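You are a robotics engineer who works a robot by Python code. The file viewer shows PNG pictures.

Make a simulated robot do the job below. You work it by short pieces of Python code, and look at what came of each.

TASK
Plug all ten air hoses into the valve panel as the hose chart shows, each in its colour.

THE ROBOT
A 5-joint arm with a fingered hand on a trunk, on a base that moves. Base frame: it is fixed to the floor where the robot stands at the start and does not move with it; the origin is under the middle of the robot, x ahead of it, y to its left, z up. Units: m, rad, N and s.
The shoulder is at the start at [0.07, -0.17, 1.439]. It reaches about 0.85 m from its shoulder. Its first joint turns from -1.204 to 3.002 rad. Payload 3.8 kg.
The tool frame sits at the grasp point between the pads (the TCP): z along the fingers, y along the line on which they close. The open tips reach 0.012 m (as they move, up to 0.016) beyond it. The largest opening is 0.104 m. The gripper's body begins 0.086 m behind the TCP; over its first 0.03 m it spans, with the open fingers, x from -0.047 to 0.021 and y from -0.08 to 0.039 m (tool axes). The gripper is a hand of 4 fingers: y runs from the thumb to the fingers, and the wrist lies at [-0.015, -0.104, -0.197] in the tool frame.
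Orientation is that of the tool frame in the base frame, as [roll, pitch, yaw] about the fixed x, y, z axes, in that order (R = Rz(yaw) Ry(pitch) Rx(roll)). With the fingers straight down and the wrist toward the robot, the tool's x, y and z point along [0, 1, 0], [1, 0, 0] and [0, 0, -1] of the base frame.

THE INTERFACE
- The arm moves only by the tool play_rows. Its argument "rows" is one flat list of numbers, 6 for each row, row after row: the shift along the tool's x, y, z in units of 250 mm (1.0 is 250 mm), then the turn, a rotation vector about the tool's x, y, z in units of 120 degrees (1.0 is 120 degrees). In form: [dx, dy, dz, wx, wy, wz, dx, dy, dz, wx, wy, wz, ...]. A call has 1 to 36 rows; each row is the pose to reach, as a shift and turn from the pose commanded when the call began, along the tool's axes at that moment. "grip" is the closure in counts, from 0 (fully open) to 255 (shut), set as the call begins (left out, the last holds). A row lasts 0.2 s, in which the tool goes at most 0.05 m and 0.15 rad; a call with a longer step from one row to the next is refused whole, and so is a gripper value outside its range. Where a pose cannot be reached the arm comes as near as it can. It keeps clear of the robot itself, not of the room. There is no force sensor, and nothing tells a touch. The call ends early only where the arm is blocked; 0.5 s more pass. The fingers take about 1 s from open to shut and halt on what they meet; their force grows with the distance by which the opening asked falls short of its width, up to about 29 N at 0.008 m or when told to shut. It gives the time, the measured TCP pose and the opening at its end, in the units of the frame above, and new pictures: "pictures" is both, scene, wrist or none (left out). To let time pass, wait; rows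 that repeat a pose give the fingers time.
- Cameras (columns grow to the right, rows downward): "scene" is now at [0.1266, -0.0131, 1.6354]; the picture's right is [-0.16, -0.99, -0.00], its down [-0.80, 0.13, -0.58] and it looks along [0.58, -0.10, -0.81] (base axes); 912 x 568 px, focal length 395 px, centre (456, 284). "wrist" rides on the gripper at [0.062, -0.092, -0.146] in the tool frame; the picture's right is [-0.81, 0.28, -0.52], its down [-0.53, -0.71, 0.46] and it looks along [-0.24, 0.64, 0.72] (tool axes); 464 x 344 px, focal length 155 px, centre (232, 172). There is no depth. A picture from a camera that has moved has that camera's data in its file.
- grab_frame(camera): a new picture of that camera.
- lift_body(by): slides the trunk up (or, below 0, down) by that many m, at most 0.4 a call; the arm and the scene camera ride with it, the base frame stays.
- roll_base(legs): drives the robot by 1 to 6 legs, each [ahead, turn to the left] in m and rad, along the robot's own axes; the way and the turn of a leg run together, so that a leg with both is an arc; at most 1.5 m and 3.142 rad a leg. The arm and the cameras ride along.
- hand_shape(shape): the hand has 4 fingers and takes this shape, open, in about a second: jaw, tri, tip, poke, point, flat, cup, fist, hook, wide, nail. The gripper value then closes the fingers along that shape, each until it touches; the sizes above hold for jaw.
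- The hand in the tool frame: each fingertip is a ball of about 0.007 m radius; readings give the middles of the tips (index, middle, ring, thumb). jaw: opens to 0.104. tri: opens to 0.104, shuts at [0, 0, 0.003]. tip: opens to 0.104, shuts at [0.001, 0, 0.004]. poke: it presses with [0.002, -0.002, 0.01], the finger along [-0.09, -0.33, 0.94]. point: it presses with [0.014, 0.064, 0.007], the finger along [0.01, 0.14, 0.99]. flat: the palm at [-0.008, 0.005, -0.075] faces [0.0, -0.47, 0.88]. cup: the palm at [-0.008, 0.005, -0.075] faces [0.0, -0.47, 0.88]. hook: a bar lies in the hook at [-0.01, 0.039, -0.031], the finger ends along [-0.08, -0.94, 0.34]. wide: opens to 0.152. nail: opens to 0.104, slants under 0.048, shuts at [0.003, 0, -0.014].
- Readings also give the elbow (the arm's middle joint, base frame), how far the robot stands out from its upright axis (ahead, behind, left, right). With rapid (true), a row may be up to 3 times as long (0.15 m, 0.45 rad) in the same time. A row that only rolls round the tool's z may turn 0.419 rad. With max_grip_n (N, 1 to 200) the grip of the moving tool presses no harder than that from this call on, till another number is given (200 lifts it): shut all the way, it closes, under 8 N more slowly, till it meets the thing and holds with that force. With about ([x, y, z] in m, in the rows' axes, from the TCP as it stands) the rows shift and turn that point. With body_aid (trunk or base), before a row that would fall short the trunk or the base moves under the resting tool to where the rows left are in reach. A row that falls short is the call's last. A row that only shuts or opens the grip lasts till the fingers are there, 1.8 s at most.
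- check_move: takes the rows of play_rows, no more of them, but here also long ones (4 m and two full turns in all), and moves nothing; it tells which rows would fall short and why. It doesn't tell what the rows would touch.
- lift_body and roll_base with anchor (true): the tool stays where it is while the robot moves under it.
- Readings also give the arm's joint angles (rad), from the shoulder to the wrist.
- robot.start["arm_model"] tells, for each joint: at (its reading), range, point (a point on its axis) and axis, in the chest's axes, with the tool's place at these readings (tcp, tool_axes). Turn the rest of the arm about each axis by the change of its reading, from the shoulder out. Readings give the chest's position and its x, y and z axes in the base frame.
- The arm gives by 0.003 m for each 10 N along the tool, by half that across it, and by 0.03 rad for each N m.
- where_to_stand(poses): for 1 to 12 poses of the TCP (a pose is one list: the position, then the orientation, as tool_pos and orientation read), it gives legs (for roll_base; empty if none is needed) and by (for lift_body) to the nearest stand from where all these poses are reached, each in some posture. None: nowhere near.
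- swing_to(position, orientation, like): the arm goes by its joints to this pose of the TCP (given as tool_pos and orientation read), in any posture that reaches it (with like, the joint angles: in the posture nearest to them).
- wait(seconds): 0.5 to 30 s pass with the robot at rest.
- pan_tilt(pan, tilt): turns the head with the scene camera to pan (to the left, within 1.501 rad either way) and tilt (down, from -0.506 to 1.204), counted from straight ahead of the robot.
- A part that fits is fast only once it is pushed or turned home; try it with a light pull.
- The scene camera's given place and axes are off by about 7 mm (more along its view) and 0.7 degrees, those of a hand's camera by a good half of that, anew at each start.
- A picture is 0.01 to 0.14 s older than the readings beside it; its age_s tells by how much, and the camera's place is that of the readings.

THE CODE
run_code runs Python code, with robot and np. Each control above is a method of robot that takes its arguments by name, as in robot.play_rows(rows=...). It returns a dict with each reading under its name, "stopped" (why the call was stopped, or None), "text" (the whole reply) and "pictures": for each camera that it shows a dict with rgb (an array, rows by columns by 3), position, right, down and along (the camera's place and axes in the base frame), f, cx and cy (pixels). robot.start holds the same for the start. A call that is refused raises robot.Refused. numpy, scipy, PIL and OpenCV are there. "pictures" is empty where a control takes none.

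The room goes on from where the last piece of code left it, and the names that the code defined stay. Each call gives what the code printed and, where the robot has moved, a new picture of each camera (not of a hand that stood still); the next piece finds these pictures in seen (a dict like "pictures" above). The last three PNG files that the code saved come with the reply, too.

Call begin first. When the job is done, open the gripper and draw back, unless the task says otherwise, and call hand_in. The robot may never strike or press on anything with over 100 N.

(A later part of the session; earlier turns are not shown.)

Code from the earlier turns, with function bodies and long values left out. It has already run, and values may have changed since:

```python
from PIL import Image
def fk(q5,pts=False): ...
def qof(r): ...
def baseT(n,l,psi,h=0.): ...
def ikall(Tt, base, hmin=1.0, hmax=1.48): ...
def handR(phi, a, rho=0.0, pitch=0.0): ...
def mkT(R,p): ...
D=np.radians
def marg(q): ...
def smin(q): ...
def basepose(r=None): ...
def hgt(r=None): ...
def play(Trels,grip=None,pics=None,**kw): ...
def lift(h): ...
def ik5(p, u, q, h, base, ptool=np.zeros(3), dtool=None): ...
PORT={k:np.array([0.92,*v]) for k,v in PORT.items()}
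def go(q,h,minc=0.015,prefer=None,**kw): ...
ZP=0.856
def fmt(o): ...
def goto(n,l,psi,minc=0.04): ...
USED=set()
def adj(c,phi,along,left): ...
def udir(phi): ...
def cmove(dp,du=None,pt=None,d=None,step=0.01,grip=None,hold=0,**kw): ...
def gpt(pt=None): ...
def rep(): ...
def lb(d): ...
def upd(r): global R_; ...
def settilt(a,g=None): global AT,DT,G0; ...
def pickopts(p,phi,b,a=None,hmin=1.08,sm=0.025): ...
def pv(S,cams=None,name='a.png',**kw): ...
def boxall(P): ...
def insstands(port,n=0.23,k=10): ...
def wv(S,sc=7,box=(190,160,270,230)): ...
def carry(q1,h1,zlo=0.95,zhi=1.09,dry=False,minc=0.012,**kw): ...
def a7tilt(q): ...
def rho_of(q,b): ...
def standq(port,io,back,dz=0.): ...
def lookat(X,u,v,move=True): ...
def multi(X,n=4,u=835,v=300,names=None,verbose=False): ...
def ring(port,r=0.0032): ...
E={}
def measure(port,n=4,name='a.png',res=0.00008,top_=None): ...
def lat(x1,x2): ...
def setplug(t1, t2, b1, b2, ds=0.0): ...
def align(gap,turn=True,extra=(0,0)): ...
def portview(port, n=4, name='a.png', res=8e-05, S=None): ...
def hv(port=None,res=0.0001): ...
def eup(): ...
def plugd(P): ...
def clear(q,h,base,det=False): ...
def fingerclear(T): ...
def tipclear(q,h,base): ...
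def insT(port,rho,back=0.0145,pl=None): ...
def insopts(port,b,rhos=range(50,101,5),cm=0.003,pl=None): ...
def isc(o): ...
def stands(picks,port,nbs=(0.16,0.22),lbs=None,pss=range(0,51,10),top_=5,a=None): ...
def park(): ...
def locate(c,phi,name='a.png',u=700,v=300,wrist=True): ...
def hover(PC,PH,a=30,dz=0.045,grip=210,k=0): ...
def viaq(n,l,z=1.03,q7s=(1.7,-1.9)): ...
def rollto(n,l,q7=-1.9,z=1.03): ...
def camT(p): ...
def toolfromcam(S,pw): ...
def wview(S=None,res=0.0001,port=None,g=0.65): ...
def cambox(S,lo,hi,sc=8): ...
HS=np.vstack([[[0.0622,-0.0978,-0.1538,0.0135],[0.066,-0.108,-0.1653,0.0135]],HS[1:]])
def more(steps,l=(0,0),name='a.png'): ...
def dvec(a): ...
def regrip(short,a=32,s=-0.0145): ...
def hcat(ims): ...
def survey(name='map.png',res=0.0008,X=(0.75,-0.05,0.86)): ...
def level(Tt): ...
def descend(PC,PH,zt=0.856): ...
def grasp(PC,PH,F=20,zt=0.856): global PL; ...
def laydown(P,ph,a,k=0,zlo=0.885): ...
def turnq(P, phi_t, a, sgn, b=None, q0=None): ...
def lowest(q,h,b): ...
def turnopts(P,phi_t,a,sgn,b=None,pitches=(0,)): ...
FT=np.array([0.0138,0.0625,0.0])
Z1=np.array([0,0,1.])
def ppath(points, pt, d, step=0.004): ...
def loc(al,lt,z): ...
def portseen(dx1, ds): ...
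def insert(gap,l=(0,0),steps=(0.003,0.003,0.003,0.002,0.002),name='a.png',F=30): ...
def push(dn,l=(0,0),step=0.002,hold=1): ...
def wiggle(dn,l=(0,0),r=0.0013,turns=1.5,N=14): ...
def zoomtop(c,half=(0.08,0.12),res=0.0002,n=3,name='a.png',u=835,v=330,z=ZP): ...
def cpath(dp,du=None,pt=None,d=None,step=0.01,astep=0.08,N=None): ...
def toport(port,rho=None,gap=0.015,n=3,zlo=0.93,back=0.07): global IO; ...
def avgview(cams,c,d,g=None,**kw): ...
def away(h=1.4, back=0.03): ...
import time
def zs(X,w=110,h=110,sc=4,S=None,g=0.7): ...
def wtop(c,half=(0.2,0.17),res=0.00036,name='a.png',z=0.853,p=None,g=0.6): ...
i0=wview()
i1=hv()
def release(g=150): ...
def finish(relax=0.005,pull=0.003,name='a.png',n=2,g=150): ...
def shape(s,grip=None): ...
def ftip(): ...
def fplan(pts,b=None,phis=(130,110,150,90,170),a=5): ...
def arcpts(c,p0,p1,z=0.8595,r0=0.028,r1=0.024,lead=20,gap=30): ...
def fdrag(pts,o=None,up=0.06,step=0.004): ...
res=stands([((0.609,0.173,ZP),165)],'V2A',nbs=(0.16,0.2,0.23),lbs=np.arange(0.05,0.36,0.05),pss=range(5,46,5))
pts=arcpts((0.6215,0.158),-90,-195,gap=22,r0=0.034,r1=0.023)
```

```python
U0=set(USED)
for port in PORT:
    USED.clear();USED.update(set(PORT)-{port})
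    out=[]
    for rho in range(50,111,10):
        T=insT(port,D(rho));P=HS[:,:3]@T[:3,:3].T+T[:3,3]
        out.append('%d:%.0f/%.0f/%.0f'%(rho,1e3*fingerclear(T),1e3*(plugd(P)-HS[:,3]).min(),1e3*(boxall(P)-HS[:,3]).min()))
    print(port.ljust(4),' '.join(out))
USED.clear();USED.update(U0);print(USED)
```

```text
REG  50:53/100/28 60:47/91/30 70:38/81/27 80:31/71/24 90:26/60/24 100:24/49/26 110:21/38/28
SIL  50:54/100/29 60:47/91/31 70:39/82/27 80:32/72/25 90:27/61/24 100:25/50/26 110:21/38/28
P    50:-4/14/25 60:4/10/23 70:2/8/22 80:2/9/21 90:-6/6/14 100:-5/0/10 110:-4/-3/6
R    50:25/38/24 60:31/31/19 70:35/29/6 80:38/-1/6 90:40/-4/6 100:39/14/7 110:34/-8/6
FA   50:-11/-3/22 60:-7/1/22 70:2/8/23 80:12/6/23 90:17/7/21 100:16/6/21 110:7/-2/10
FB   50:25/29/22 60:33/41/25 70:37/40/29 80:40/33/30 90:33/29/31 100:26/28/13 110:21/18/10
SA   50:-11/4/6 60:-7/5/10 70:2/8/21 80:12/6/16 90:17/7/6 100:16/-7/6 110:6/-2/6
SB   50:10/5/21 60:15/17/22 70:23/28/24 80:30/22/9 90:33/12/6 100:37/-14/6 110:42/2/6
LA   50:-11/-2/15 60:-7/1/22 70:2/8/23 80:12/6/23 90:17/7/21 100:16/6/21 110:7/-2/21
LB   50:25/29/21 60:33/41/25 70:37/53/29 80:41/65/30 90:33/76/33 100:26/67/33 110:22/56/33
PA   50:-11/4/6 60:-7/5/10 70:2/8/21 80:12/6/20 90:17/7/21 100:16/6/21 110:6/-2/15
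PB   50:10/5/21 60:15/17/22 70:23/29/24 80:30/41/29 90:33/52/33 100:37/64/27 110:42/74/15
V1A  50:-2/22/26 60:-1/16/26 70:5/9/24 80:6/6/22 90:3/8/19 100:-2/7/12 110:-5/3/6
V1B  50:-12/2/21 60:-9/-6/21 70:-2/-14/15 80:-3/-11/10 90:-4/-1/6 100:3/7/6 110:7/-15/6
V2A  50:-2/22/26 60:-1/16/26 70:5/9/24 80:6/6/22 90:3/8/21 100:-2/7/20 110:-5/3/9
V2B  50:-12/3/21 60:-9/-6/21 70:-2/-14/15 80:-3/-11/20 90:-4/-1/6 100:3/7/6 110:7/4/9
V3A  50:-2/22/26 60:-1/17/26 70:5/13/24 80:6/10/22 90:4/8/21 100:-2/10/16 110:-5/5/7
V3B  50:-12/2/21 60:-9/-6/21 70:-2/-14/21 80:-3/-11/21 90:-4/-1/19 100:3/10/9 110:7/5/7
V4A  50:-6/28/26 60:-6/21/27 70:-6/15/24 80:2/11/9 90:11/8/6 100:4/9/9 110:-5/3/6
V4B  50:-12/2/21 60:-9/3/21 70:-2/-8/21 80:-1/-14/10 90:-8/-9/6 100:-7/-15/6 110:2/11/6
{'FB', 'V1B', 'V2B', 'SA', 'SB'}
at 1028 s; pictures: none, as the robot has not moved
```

```python
b=basepose();goto(b[0],b[1],20);rollto(0.66,0.15,q7=1.2,z=1.03);shape('point',0);print(R_['fingertips'])
pts=arcpts((0.6215,0.158),-90,-195,gap=22,r0=0.034,r1=0.023);o=fplan(pts);print(o)
carry(o['q'],o['h']+0.06,zlo=0.915,zhi=1.15);print(ftip());wtop((0.63,0.15),half=(0.07,0.08),res=0.0002)
```

```text
t=1030 base n 0.194 l 0.309 psi 20.1 h 1.417 q [-0.782  1.845  1.297  0.969 -1.82 ] tcp [0.8067 0.0489 1.1731] w 0.0188 out [0.493, 0.272, 0.309, 0.658]
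via [-1.05  2.1   2.1  -0.2   0.  ] h 1.42 [0.6652 0.1437 1.03  ] tilt 26
[[0.0131, 0.0629, 0.0001], [-0.0104, -0.0071, -0.0575], [-0.0245, -0.0103, -0.0625], [0.018, 0.0321, -0.0274]]
{'sc': np.float64(1.3001462422606922), 'phi': 150, 'q': array([-1.0348,  1.6792,  1.8584,  0.1706,  1.138 ]), 'h': np.float64(1.3038085468458211), 's': np.float64(0.11085506943764627), 'c': 0.06400149731251616, 'm': 0.08001594179449523, 'dq': np.float64(0.13300527707597887)}
[0.6328 0.1382 0.9208]
at 1045 s; pictures: scene, wrist, a.png
```

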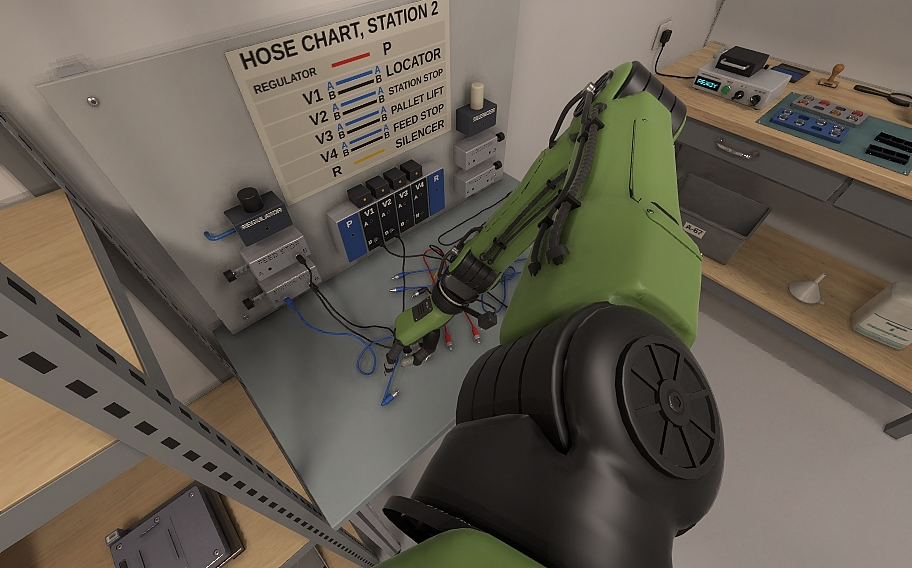

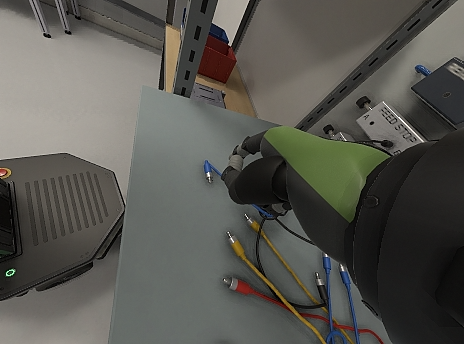

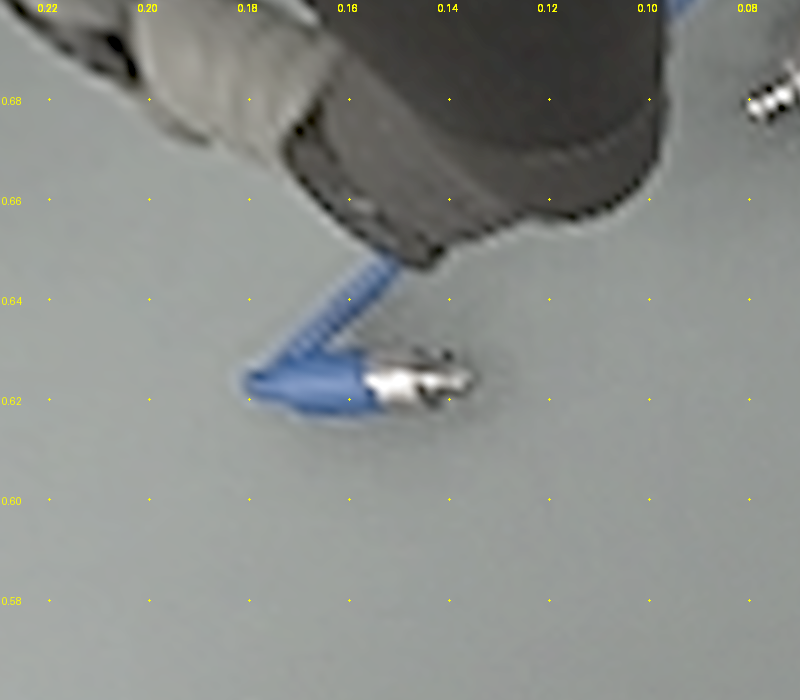

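```python
pts=arcpts((0.6225,0.160),-90,-200,gap=22,r0=0.034,r1=0.023);fdrag(pts,up=0.08);wtop((0.62,0.16),half=(0.07,0.08),res=0.0002,z=ZP)
```

```text
sc=1.297 phi=150 q=[-1.03  1.68  1.87  0.16  1.14] h=1.303 s=0.108 c=0.064 m=0.081 dq=0.156
finger at [0.6351 0.1406 0.8613]
finger at [0.6006 0.1727 0.8602]
at 1054 s; pictures: scene, wrist, a.png
```

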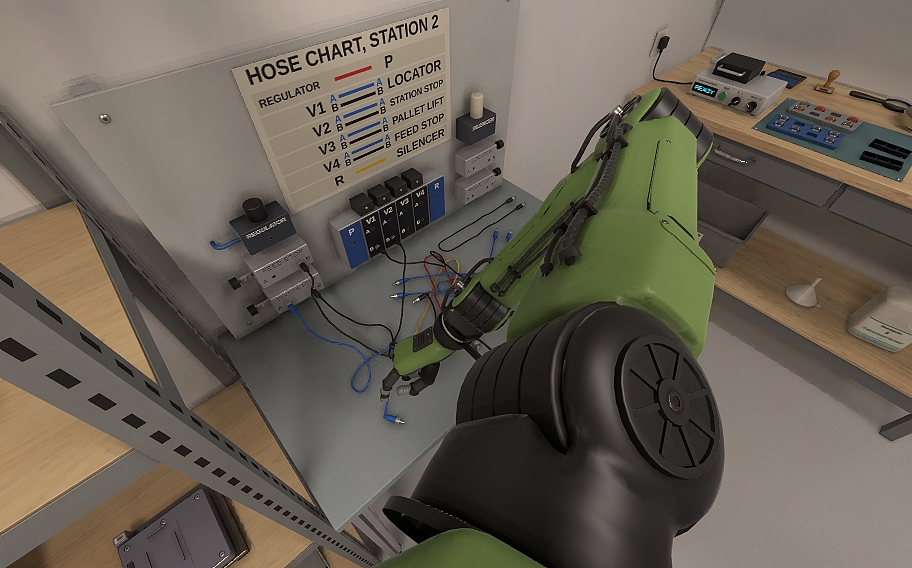

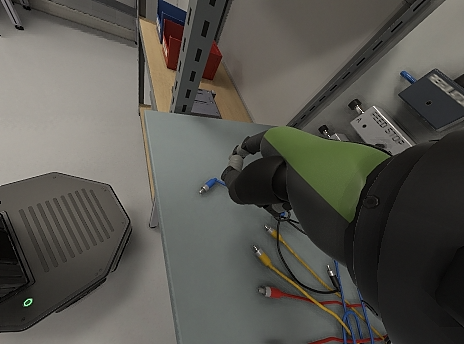

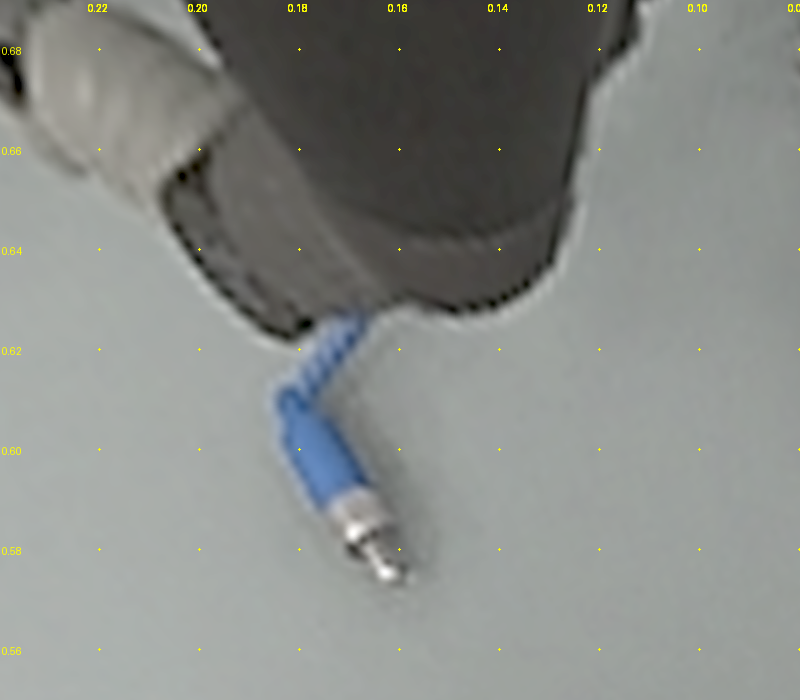

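```python
pts=arcpts((0.597,0.1745),-150,-225,z=0.8585,gap=32,r0=0.030,r1=0.027,lead=20);fdrag(pts,up=0);i0=zs(ftip(),40,40,8);lb(0.08);i1=wtop((0.6,0.18),half=(0.064,0.07),res=0.0002,z=ZP);hcat([i0,i1]).save('a.png')
```

```text
Traceback (most recent call last):
  File "code163", line 1, in <module>
    pts=arcpts((0.597,0.1745),-150,-225,z=0.8585,gap=32,r0=0.030,r1=0.027,lead=20);fdrag(pts,up=0);i0=zs(ftip(),40,40,8);lb(0.08);i1=wtop((0.6,0.18),half=(0.064,0.07),res=0.0002,z=ZP);hcat([i0,i1]).save('a.png')
                                                                                   ~~~~~^^^^^^^^^^
  File "code158", line 25, in fdrag
    o=o or fplan(pts);assert o,'no finger posture';print(fmt(o))
                             ^
AssertionError: no finger posture
at 1054 s; pictures: none, as the robot has not moved
```

```python
res=stands([((0.597,0.1745,ZP),210)],'V2A',nbs=(0.16,0.2,0.23),lbs=np.arange(0.0,0.36,0.05),pss=range(5,66,5))
print([fmt(o) for o in pickopts(np.array([0.597,0.1745,ZP]),D(210),basepose())])
```

```text
8.11 n 0.23 l 0.15 psi 40 | q=[-0.9   2.35  2.04  0.73  1.42] h=1.132 c=0.042 m=0.213 s=0.086 || rho=95 q=[-0.71  1.35  0.99  0.99 -2.03] h=1.333 c=0.021 fc=0.008 vis=5.972 m=0.439 s=0.104
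8.04 n 0.20 l 0.15 psi 40 | q=[-0.89  2.36  1.94  0.84  1.43] h=1.122 c=0.042 m=0.21 s=0.084 || rho=95 q=[-0.68  1.43  0.93  1.04 -1.95] h=1.293 c=0.021 fc=0.008 vis=6.947 m=0.472 s=0.095
7.99 n 0.23 l 0.10 psi 45 | q=[-0.77  2.33  2.07  0.74  1.56] h=1.096 c=0.042 m=0.231 s=0.065 || rho=95 q=[-0.71  1.26  1.03  0.88 -2.08] h=1.372 c=0.021 fc=0.008 vis=5.026 m=0.44 s=0.11
7.95 n 0.20 l 0.10 psi 45 | q=[-0.78  2.33  1.97  0.85  1.56] h=1.091 c=0.042 m=0.232 s=0.066 || rho=95 q=[-0.69  1.33  0.98  0.93 -2.  ] h=1.338 c=0.021 fc=0.008 vis=5.852 m=0.467 s=0.104
7.89 n 0.23 l 0.20 psi 35 | q=[-1.01  2.38  1.99  0.74  1.3 ] h=1.163 c=0.042 m=0.144 s=0.103 || rho=95 q=[-0.7   1.46  0.93  1.11 -1.98] h=1.282 c=0.021 fc=0.008 vis=7.229 m=0.453 s=0.093
[]
at 1054 s; pictures: none, as the robot has not moved
```

```python
lift(1.47);shape('nail',210);print(park());print(goto(0.215,0.15,40))
PC=np.array([0.597,0.1745,ZP]);PH=210;oo=pickopts(PC,D(PH),basepose());print([fmt(o) for o in oo])
o=oo[0];print(carry(o['q'],o['h']+0.13,zlo=0.96,zhi=1.25));locate(PC,PH,'a.png',u=456,v=420)
```

```text
True
t=1072 base n 0.225 l 0.151 psi 39.7 h 1.420 q [-0.703  1.3    2.1   -0.3    1.396] tcp [0.737  0.164  1.0358] w 0.0181 out [0.449, 0.272, 0.309, 0.572]
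True
['q=[-0.89  2.36  2.03  0.75  1.43] h=1.128 c=0.042 m=0.208 s=0.084']
True
at 1079 s; pictures: scene, wrist, a.png
```

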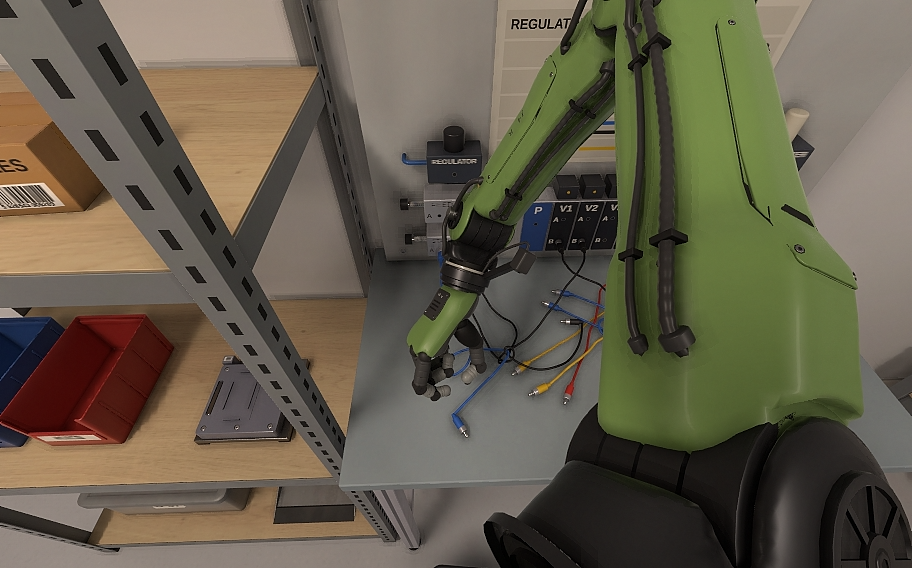

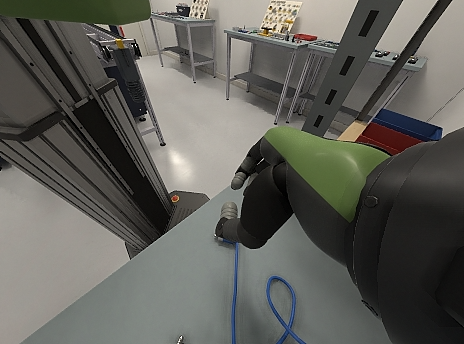

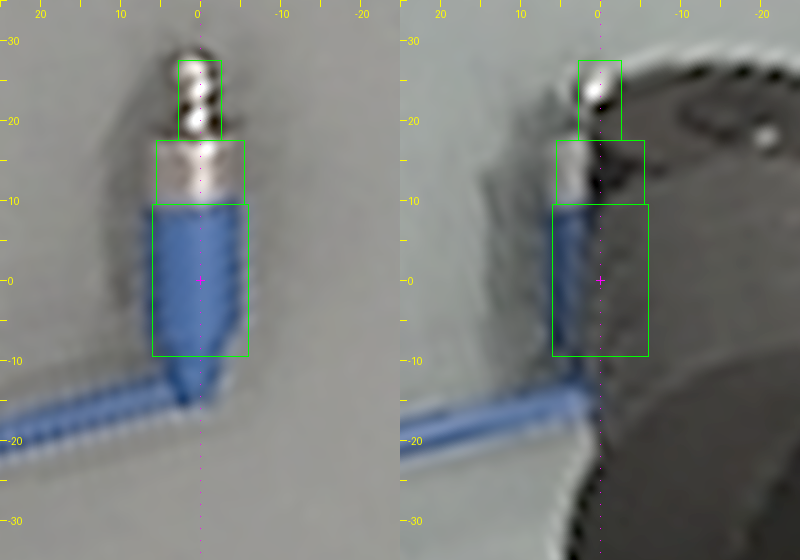

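```python
PC=adj(PC,PH,0,1.0);hover(PC,PH);ok=grasp(PC,PH);print(ok)
if ok:
    rollto(0.72,0.06,q7=-1.95,z=1.0);rep();lookat((0.74,0.05,0.92),456,330);Image.fromarray(zs((0.76,0.04,0.92),100,100,4)).save('b.png')
```

```text
q=[-0.89  2.36  2.02  0.76  1.43] h=1.13 c=0.044 m=0.207 s=0.084
G [0.598  0.1729 0.8575] phi -149.9 pitch -0.0 ytilt 0.1 h 1.130 w 0.0185 tips [ 0.0026  0.0164 -0.0141  0.0031 -0.0171 -0.0145] tipz [0.8572 0.8577]
G [0.5975 0.1732 0.8576] phi -150.0 pitch 0.0 ytilt 0.1 h 1.130 w 0.0111 tips [ 0.0035  0.0108 -0.014   0.0045 -0.0124 -0.0152] tipz [0.8576 0.8591]
G [0.5982 0.1732 0.8857] phi -150.1 pitch 0.0 ytilt 0.1 h 1.162 w 0.0072 tips [ 0.004   0.0093 -0.0144  0.0035 -0.0126 -0.0148] tipz [0.8863 0.8863]
True
via [-1.05  1.6   2.1  -0.5   0.  ] h 1.43 [0.725  0.0496 1.    ] tilt 30
G [0.7442 0.0735 1.017 ] phi -2.1 pitch -3.2 ytilt -63.2 h 1.431 w 0.0058 tips [ 0.004   0.0093 -0.0144  0.0035 -0.0126 -0.0148] tipz [1.0079 1.0275]
at 1102 s; pictures: scene, wrist, a.png, b.png
```

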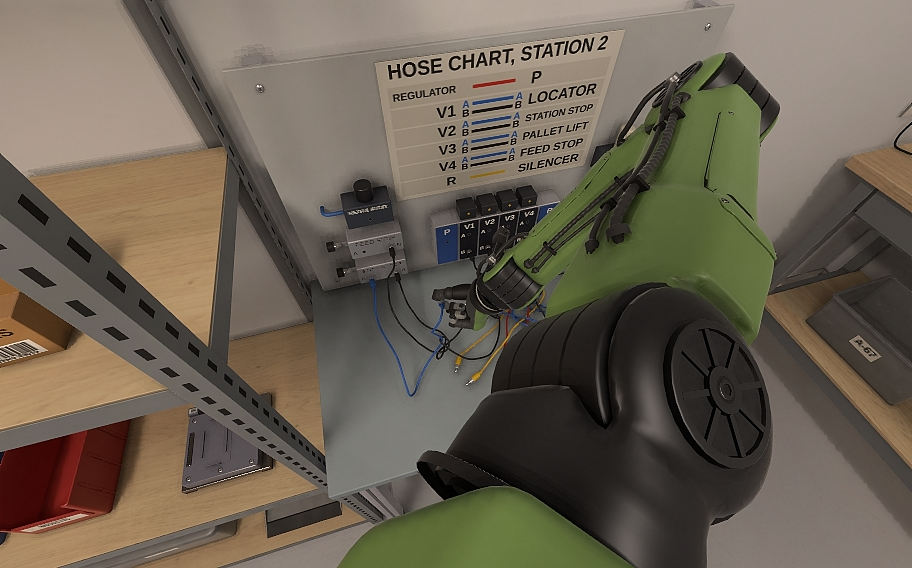

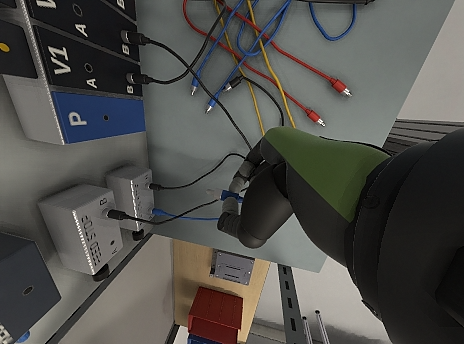

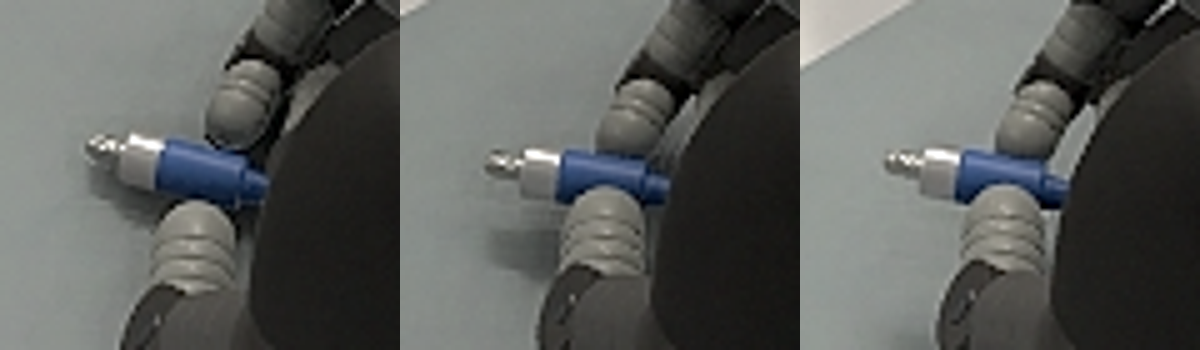

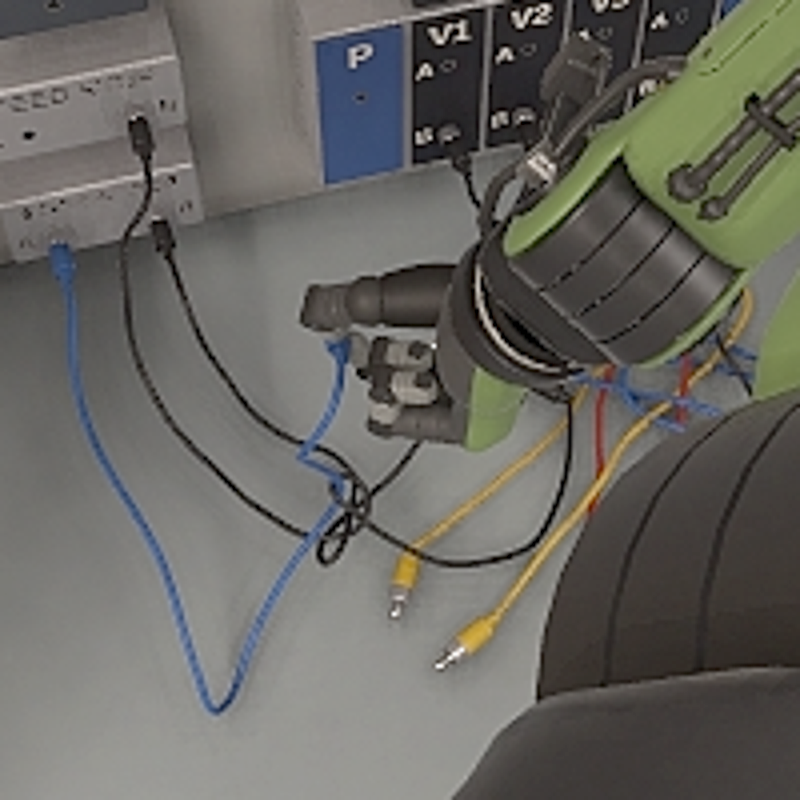

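```python
for o in insopts('V2A',basepose(),range(55,101,5)): print(fmt(o))
toport('V2A',rho=70);Image.fromarray(zs(gpt()+[-0.06,0.06,-0.06],90,90,4)).save('b.png')
```

```text
rho=65 q=[-1.03  1.61  1.24  0.43 -2.04] h=1.395 c=0.026 fc=0.021 vis=5.091 m=0.124 s=0.101
rho=70 q=[-0.97  1.56  1.2   0.53 -2.05] h=1.385 c=0.024 fc=0.019 vis=5.241 m=0.179 s=0.1
rho=75 q=[-0.92  1.52  1.16  0.63 -2.06] h=1.374 c=0.023 fc=0.017 vis=5.405 m=0.232 s=0.1
rho=80 q=[-0.87  1.48  1.12  0.72 -2.06] h=1.362 c=0.022 fc=0.015 vis=5.583 m=0.284 s=0.1
rho=85 q=[-0.82  1.44  1.08  0.82 -2.05] h=1.35 c=0.021 fc=0.014 vis=5.776 m=0.337 s=0.101
rho=90 q=[-0.76  1.41  1.03  0.91 -2.04] h=1.338 c=0.021 fc=0.011 vis=5.983 m=0.389 s=0.101
rho=95 q=[-0.71  1.37  0.99  0.99 -2.02] h=1.325 c=0.021 fc=0.008 vis=6.2 m=0.444 s=0.102
rho=100 q=[-0.65  1.34  0.95  1.08 -2.  ] h=1.313 c=0.02 fc=0.004 vis=6.423 m=0.499 s=0.104
rho=70 q=[-0.97  1.56  1.2   0.53 -2.05] h=1.385 c=0.024 fc=0.019 vis=5.241 m=0.179 s=0.1
rho 83
tip gap 15.5 mm; port at x1 0.1 x2 1.1; dir [ 1.      0.0082 -0.0049] e [-0.6136 -0.7896] [-0.8801  0.4747] reg shift [ 0.6  0.1 -0.6] w 0.0052
at 1111 s; pictures: scene, wrist, a.png, b.png
```

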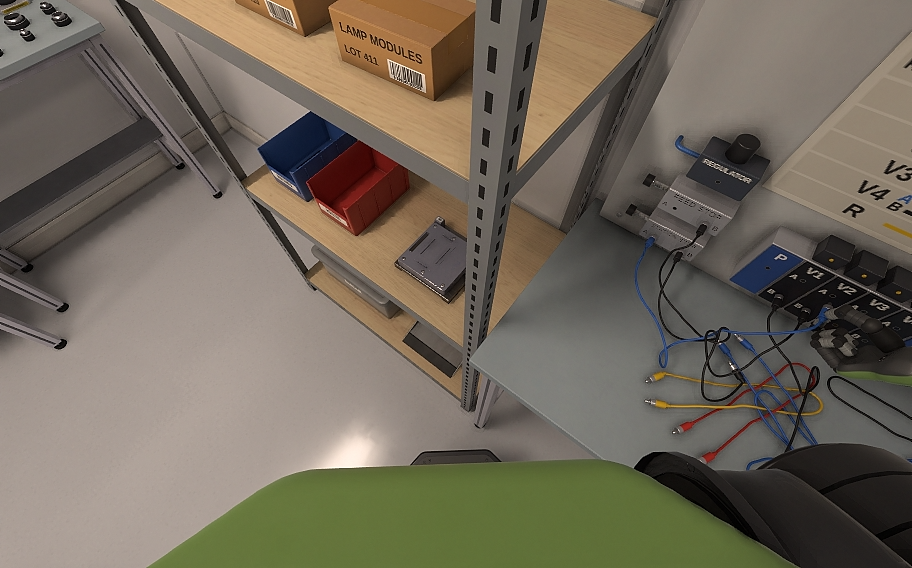

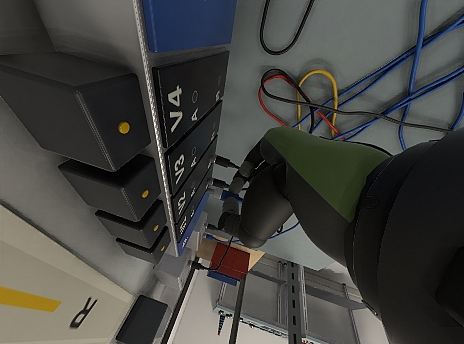

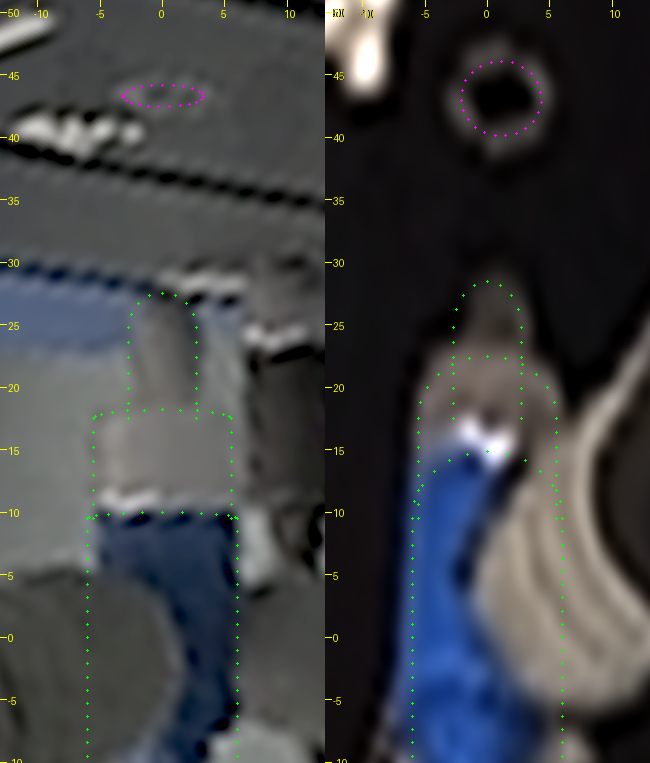

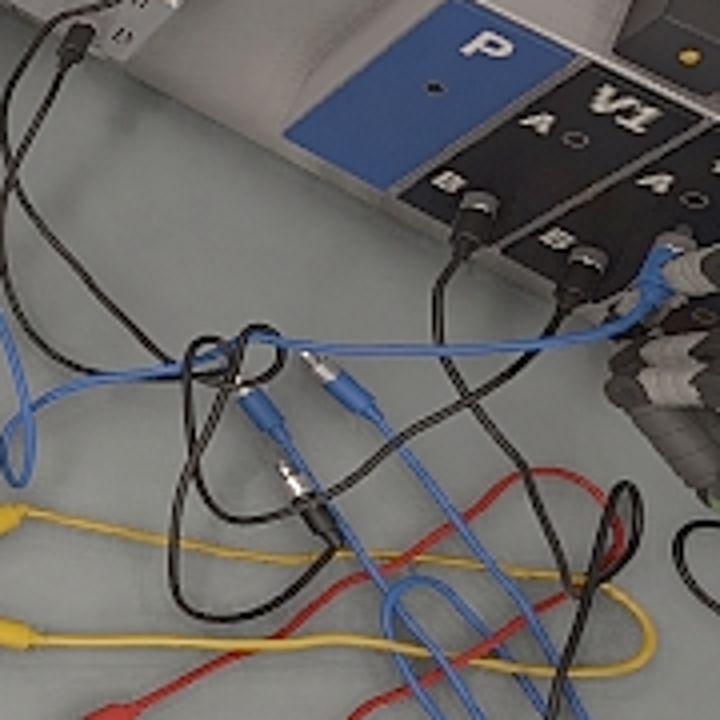

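```python
setplug(0.1,0.7,0.3,-0.7,0);align(0.003);print('rho %.0f'%rho_of(qof(R_),basepose()),clear(qof(R_),hgt(),basepose(),True));measure('V2A',3)
```

```text
plug in hand [ 0.0033 -0.0016 -0.0103] a 20.7 b -2.6
move [12.5 -0.2  0.2]
rho 74 (0.0335, 'valve', 7)
tip gap 3.0 mm; port at x1 0.7 x2 -0.1; dir [ 1.     -0.0003  0.0015] e [-0.7264 -0.6873] [-0.8841  0.4673] reg shift [-1.2 -0.6 -0.3] w 0.0052
at 1115 s; pictures: scene, wrist, a.png
```

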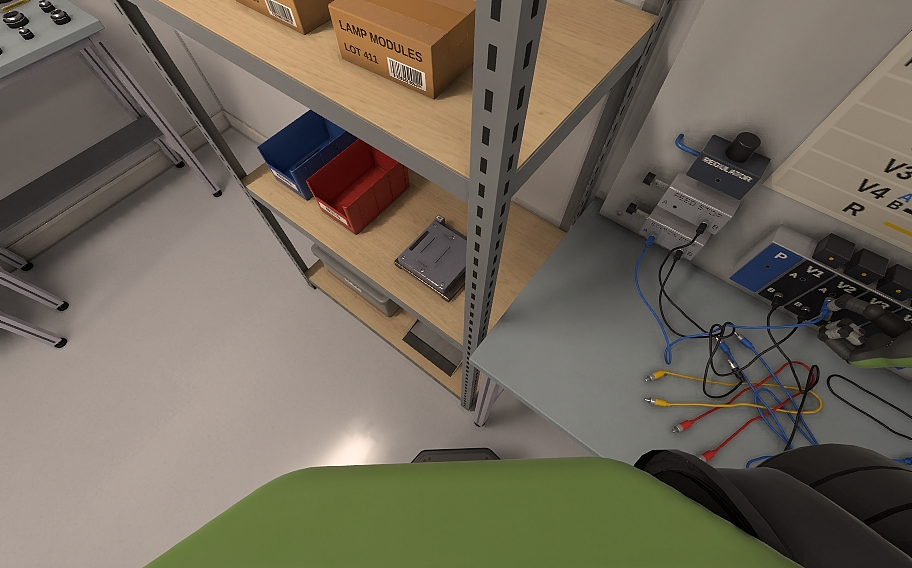

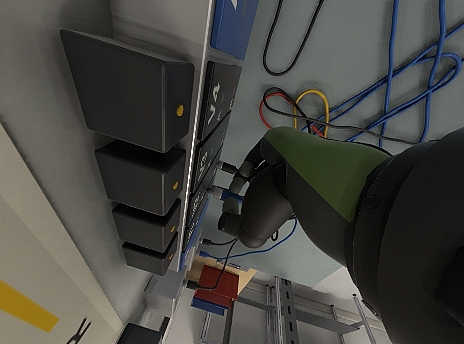

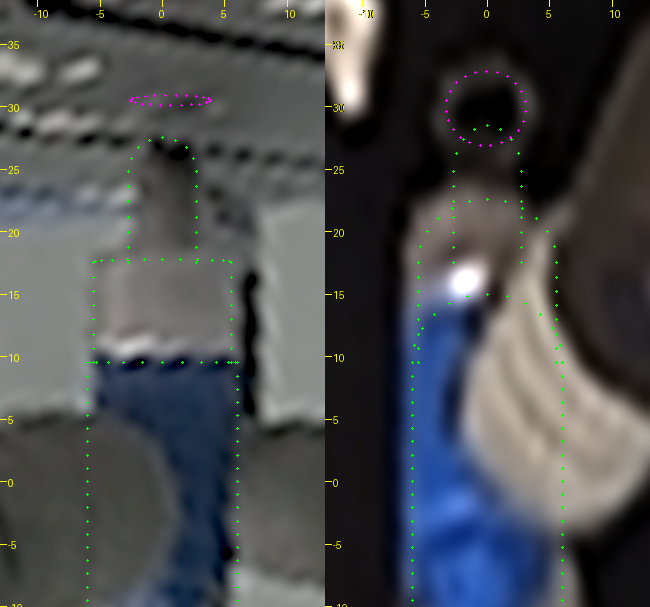

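```python
def seat(gap,l=(0,0),n=2,bias=0.6):
    push(gap+0.0005,l);ims=[]
    for k in range(n):
        wiggle(0.003 if k else 0.0035,(0,bias if k else 0),r=0.001 if k else 0.0007);ims.append(wview(res=0.000125))
    port=E['port'];print(clear(qof(R_),hgt(),basepose(),True),'rho %.0f'%rho_of(qof(R_),basepose()))
    hcat(ims+[portview(port,3,None,res=0.0001)]).save('a.png')
def on(steps,r=0.001):
    ims=[]
    for dn,l in steps: wiggle(dn*1e-3,l,r=r);ims.append(hv(res=0.000116))
    port=E['port'];print(clear(qof(R_),hgt(),basepose(),True),'rho %.0f'%rho_of(qof(R_),basepose()))
    hcat(ims[:-1]+[portview(port,3,None,res=0.0001)]).save('a.png')
seat(0.003,(0.6,0.5),3)
```

```text
push 3.5 -> tip [0.6 0.5 1.5] w 0.0048
wiggle 3.5 -> tip [ 1.8 -0.4  2. ] w 0.0041
wiggle 3.0 -> tip [5.2 1.4 1.1] w 0.0041
wiggle 3.0 -> tip [ 5.4 -0.7  1.7] w 0.0038
(0.0251, 'valve', 7) rho 70
at 1129 s; pictures: scene, wrist, a.png
```

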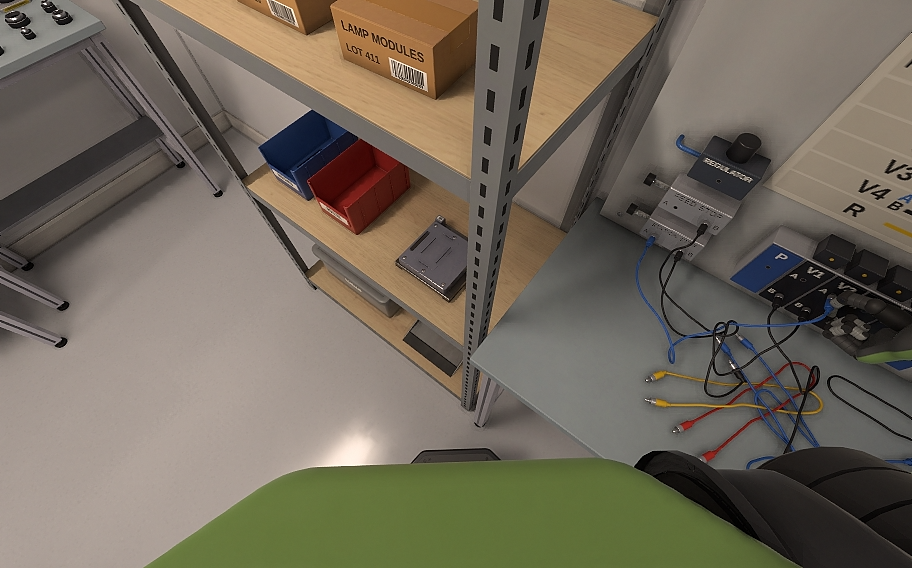

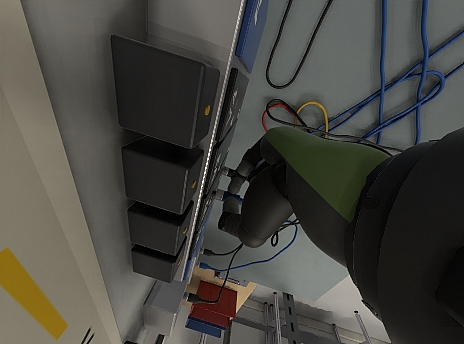

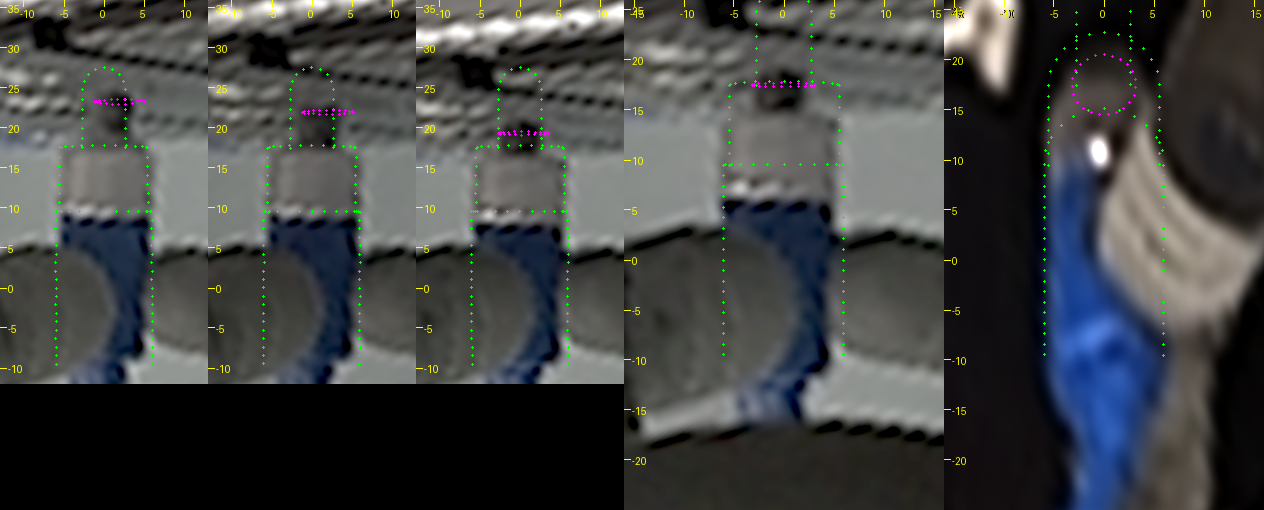

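```python
on([(3,(1.0,0.2)),(2.5,(0,0))])
```

```text
wiggle 3.0 -> tip [ 9.2 -0.3 -0.8] w 0.0047
wiggle 2.5 -> tip [12.  -1.5  0.7] w 0.0047
(0.0222, 'sol', 7) rho 68
at 1138 s; pictures: scene, wrist, a.png
```

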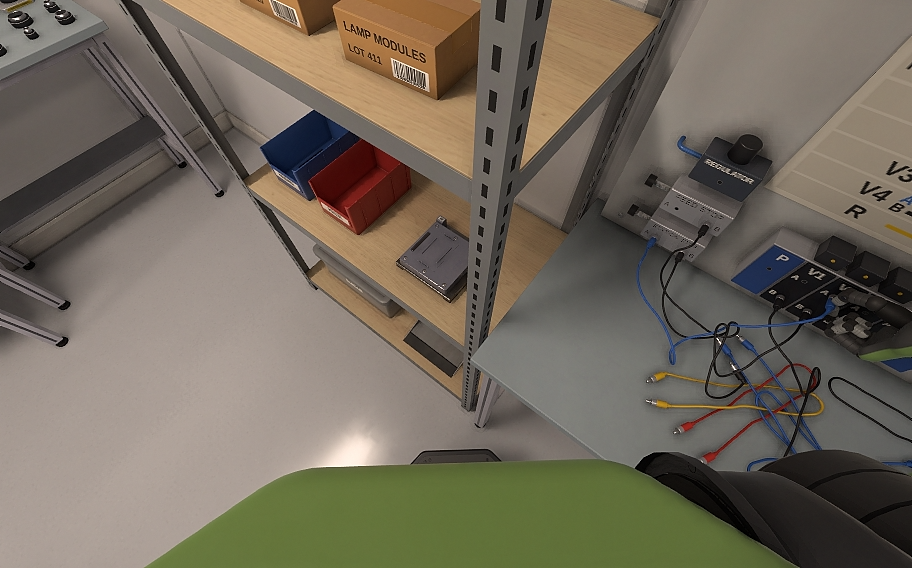

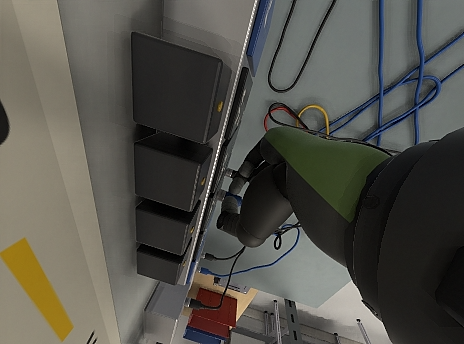

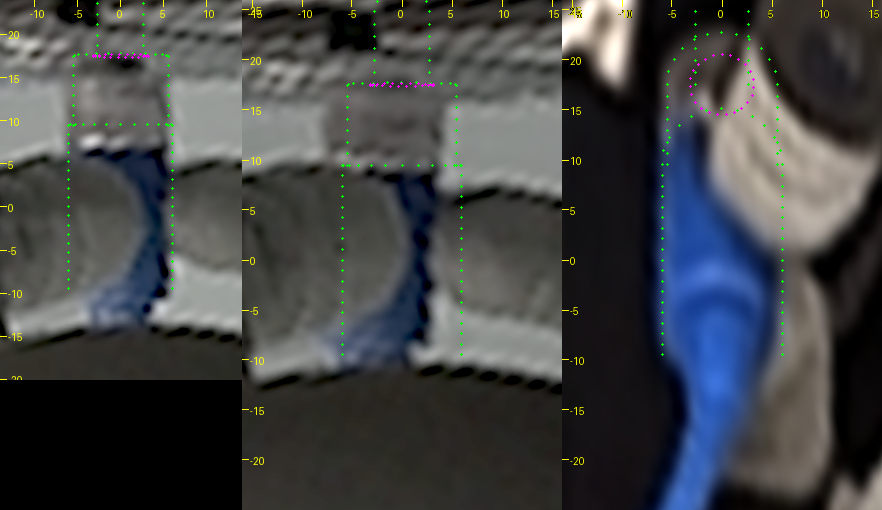

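```python
on([(1.8,(0.3,0.4)),(1.3,(0,0))],r=0.0008)
```

```text
wiggle 1.8 -> tip [14.3 -2.6  0.7] w 0.0038
wiggle 1.3 -> tip [14.9 -1.8  1.3] w 0.0045
(0.0189, 'sol', 7) rho 67
at 1147 s; pictures: scene, wrist, a.png
```

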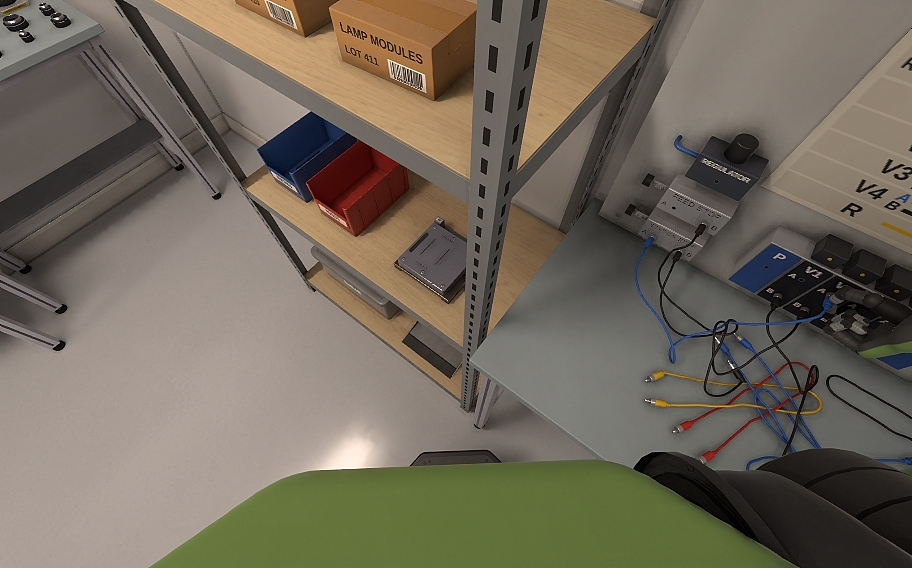

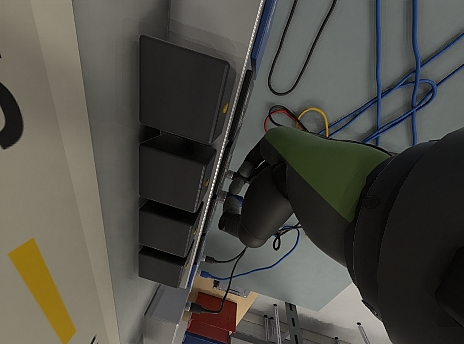

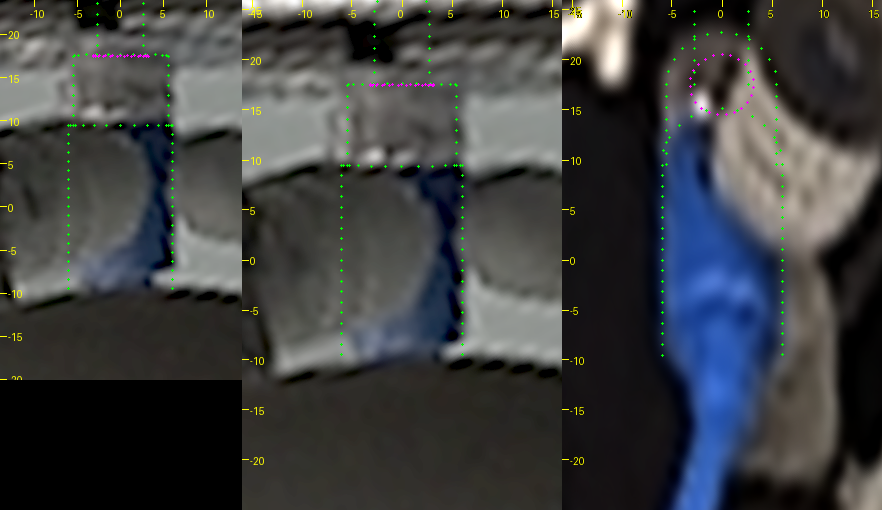

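```python
finish(0.005,g=170)
```

```text
push -5.0 -> tip [14.7 -2.   1.6] w 0.0039
push -3.0 -> tip [13.5 -2.3  1.7] w 0.0038
push -1.0 -> tip [12.4 -1.1  1.7] w 0.0043
push 2.1 -> tip [12.9 -2.1  1.4] w 0.0047
at 1159 s; pictures: scene, wrist, a.png
```

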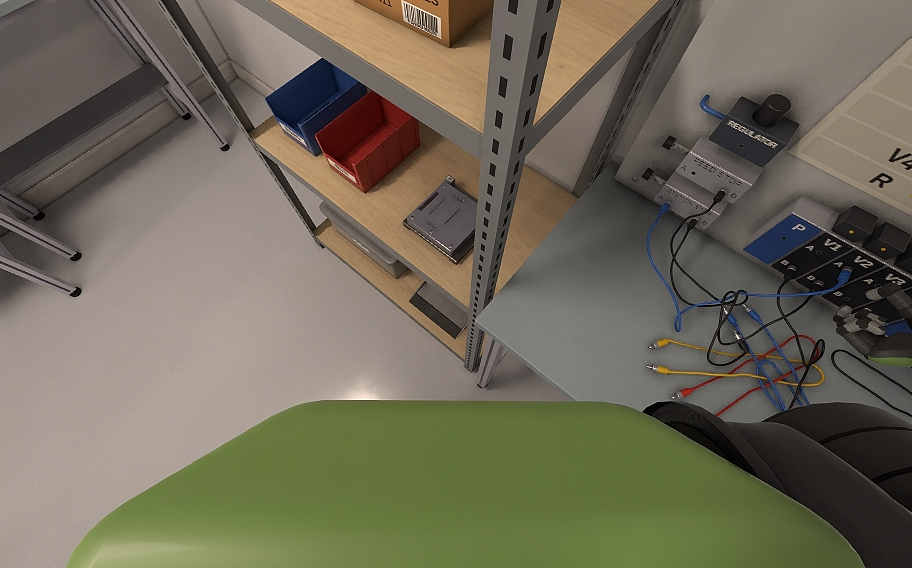

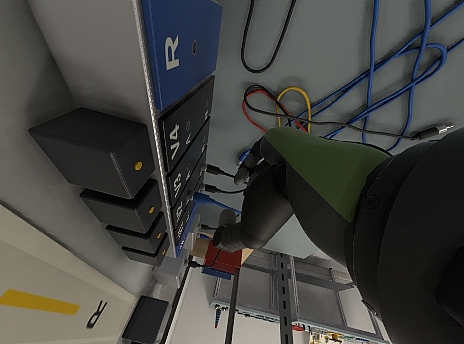

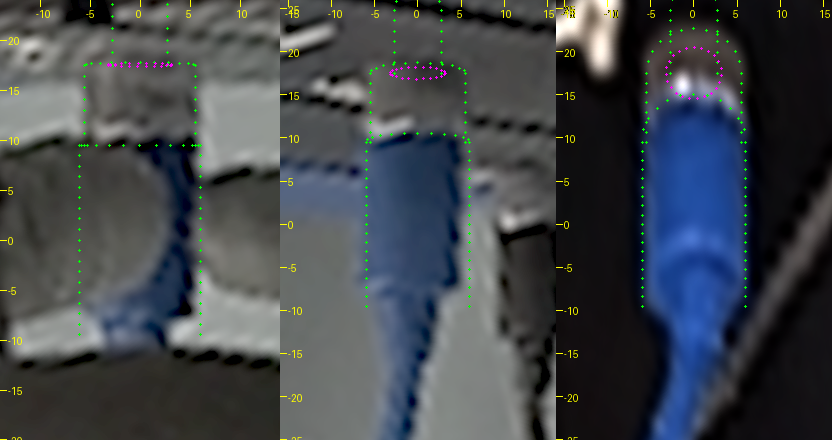

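```python
cmove([-0.03,0,0.0]);play([np.eye(4)],grip=210);lift(1.47)
def camplan(X,H=0.2,b=None):
    # a pose whose hand camera sees the table point X from above, unhidden by the hand
    b=b or basepose();best=None;cp=np.array([0.062,-0.092,-0.146]);rt=np.array([-.81,.28,-.52]);dn=np.array([-.53,-.71,.46]);al=np.array([-.24,.64,.72])
    rng=np.random.default_rng(0);q7=qof(R_)[4]
    def f(q,h):
        T=baseT(*b,h)@fk(q);C=T[:3,:3]@cp+T[:3,3];d=T[:3,:3].T@(np.array(X)-C);z=d@al
        if z<0.03: return 9
        u,v=232+155*(d@rt)/z,172+155*(d@dn)/z
        return np.linalg.norm(C-np.array(X)-[0,0,H])/0.06+np.hypot(u-190,v-85)/70
    for i in range(6000):
        q=np.array([rng.uniform(-1.08,0),rng.uniform(0.7,2.4),rng.uniform(0.6,2.3),rng.uniform(-1.2,1.2),q7+rng.uniform(-1.2,1.2)]) if i<3500 or best is None else best[1]+rng.normal(0,0.06,5)
        h=rng.uniform(1.2,1.48) if i<3500 or best is None else min(1.48,best[2]+rng.normal(0,0.015))
        if marg(q)<0.07: continue
        s=f(q,h)
        if (best is None or s<best[0]) and min(clear(q,h,b),tipclear(q,h,b))>0.04 and (baseT(*b,h)@fk(q))[2,3]>0.99 and smin(q)>0.03: best=(s,q,h)
    return best
t0=time.time();s,q,h=camplan((0.75,-0.12,0.85));print(s,q,h,time.time()-t0)
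print(go(q,h));rep();wtop((0.74,-0.14),half=(0.2,0.26),res=0.0004)
```

```text
1.2187551230515143 [-1.0135  1.3052  1.7096  0.0469 -1.4538] 1.4704370609689896 1.027099847793579
True
G [ 0.7612 -0.0255  0.9948] phi -32.0 pitch -29.0 ytilt -59.8 h 1.470 w 0.0191 tips [ 0.003   0.017  -0.014   0.0018 -0.0165 -0.015 ] tipz [0.9793 1.009 ]
at 1165 s; pictures: scene, wrist, a.png
```

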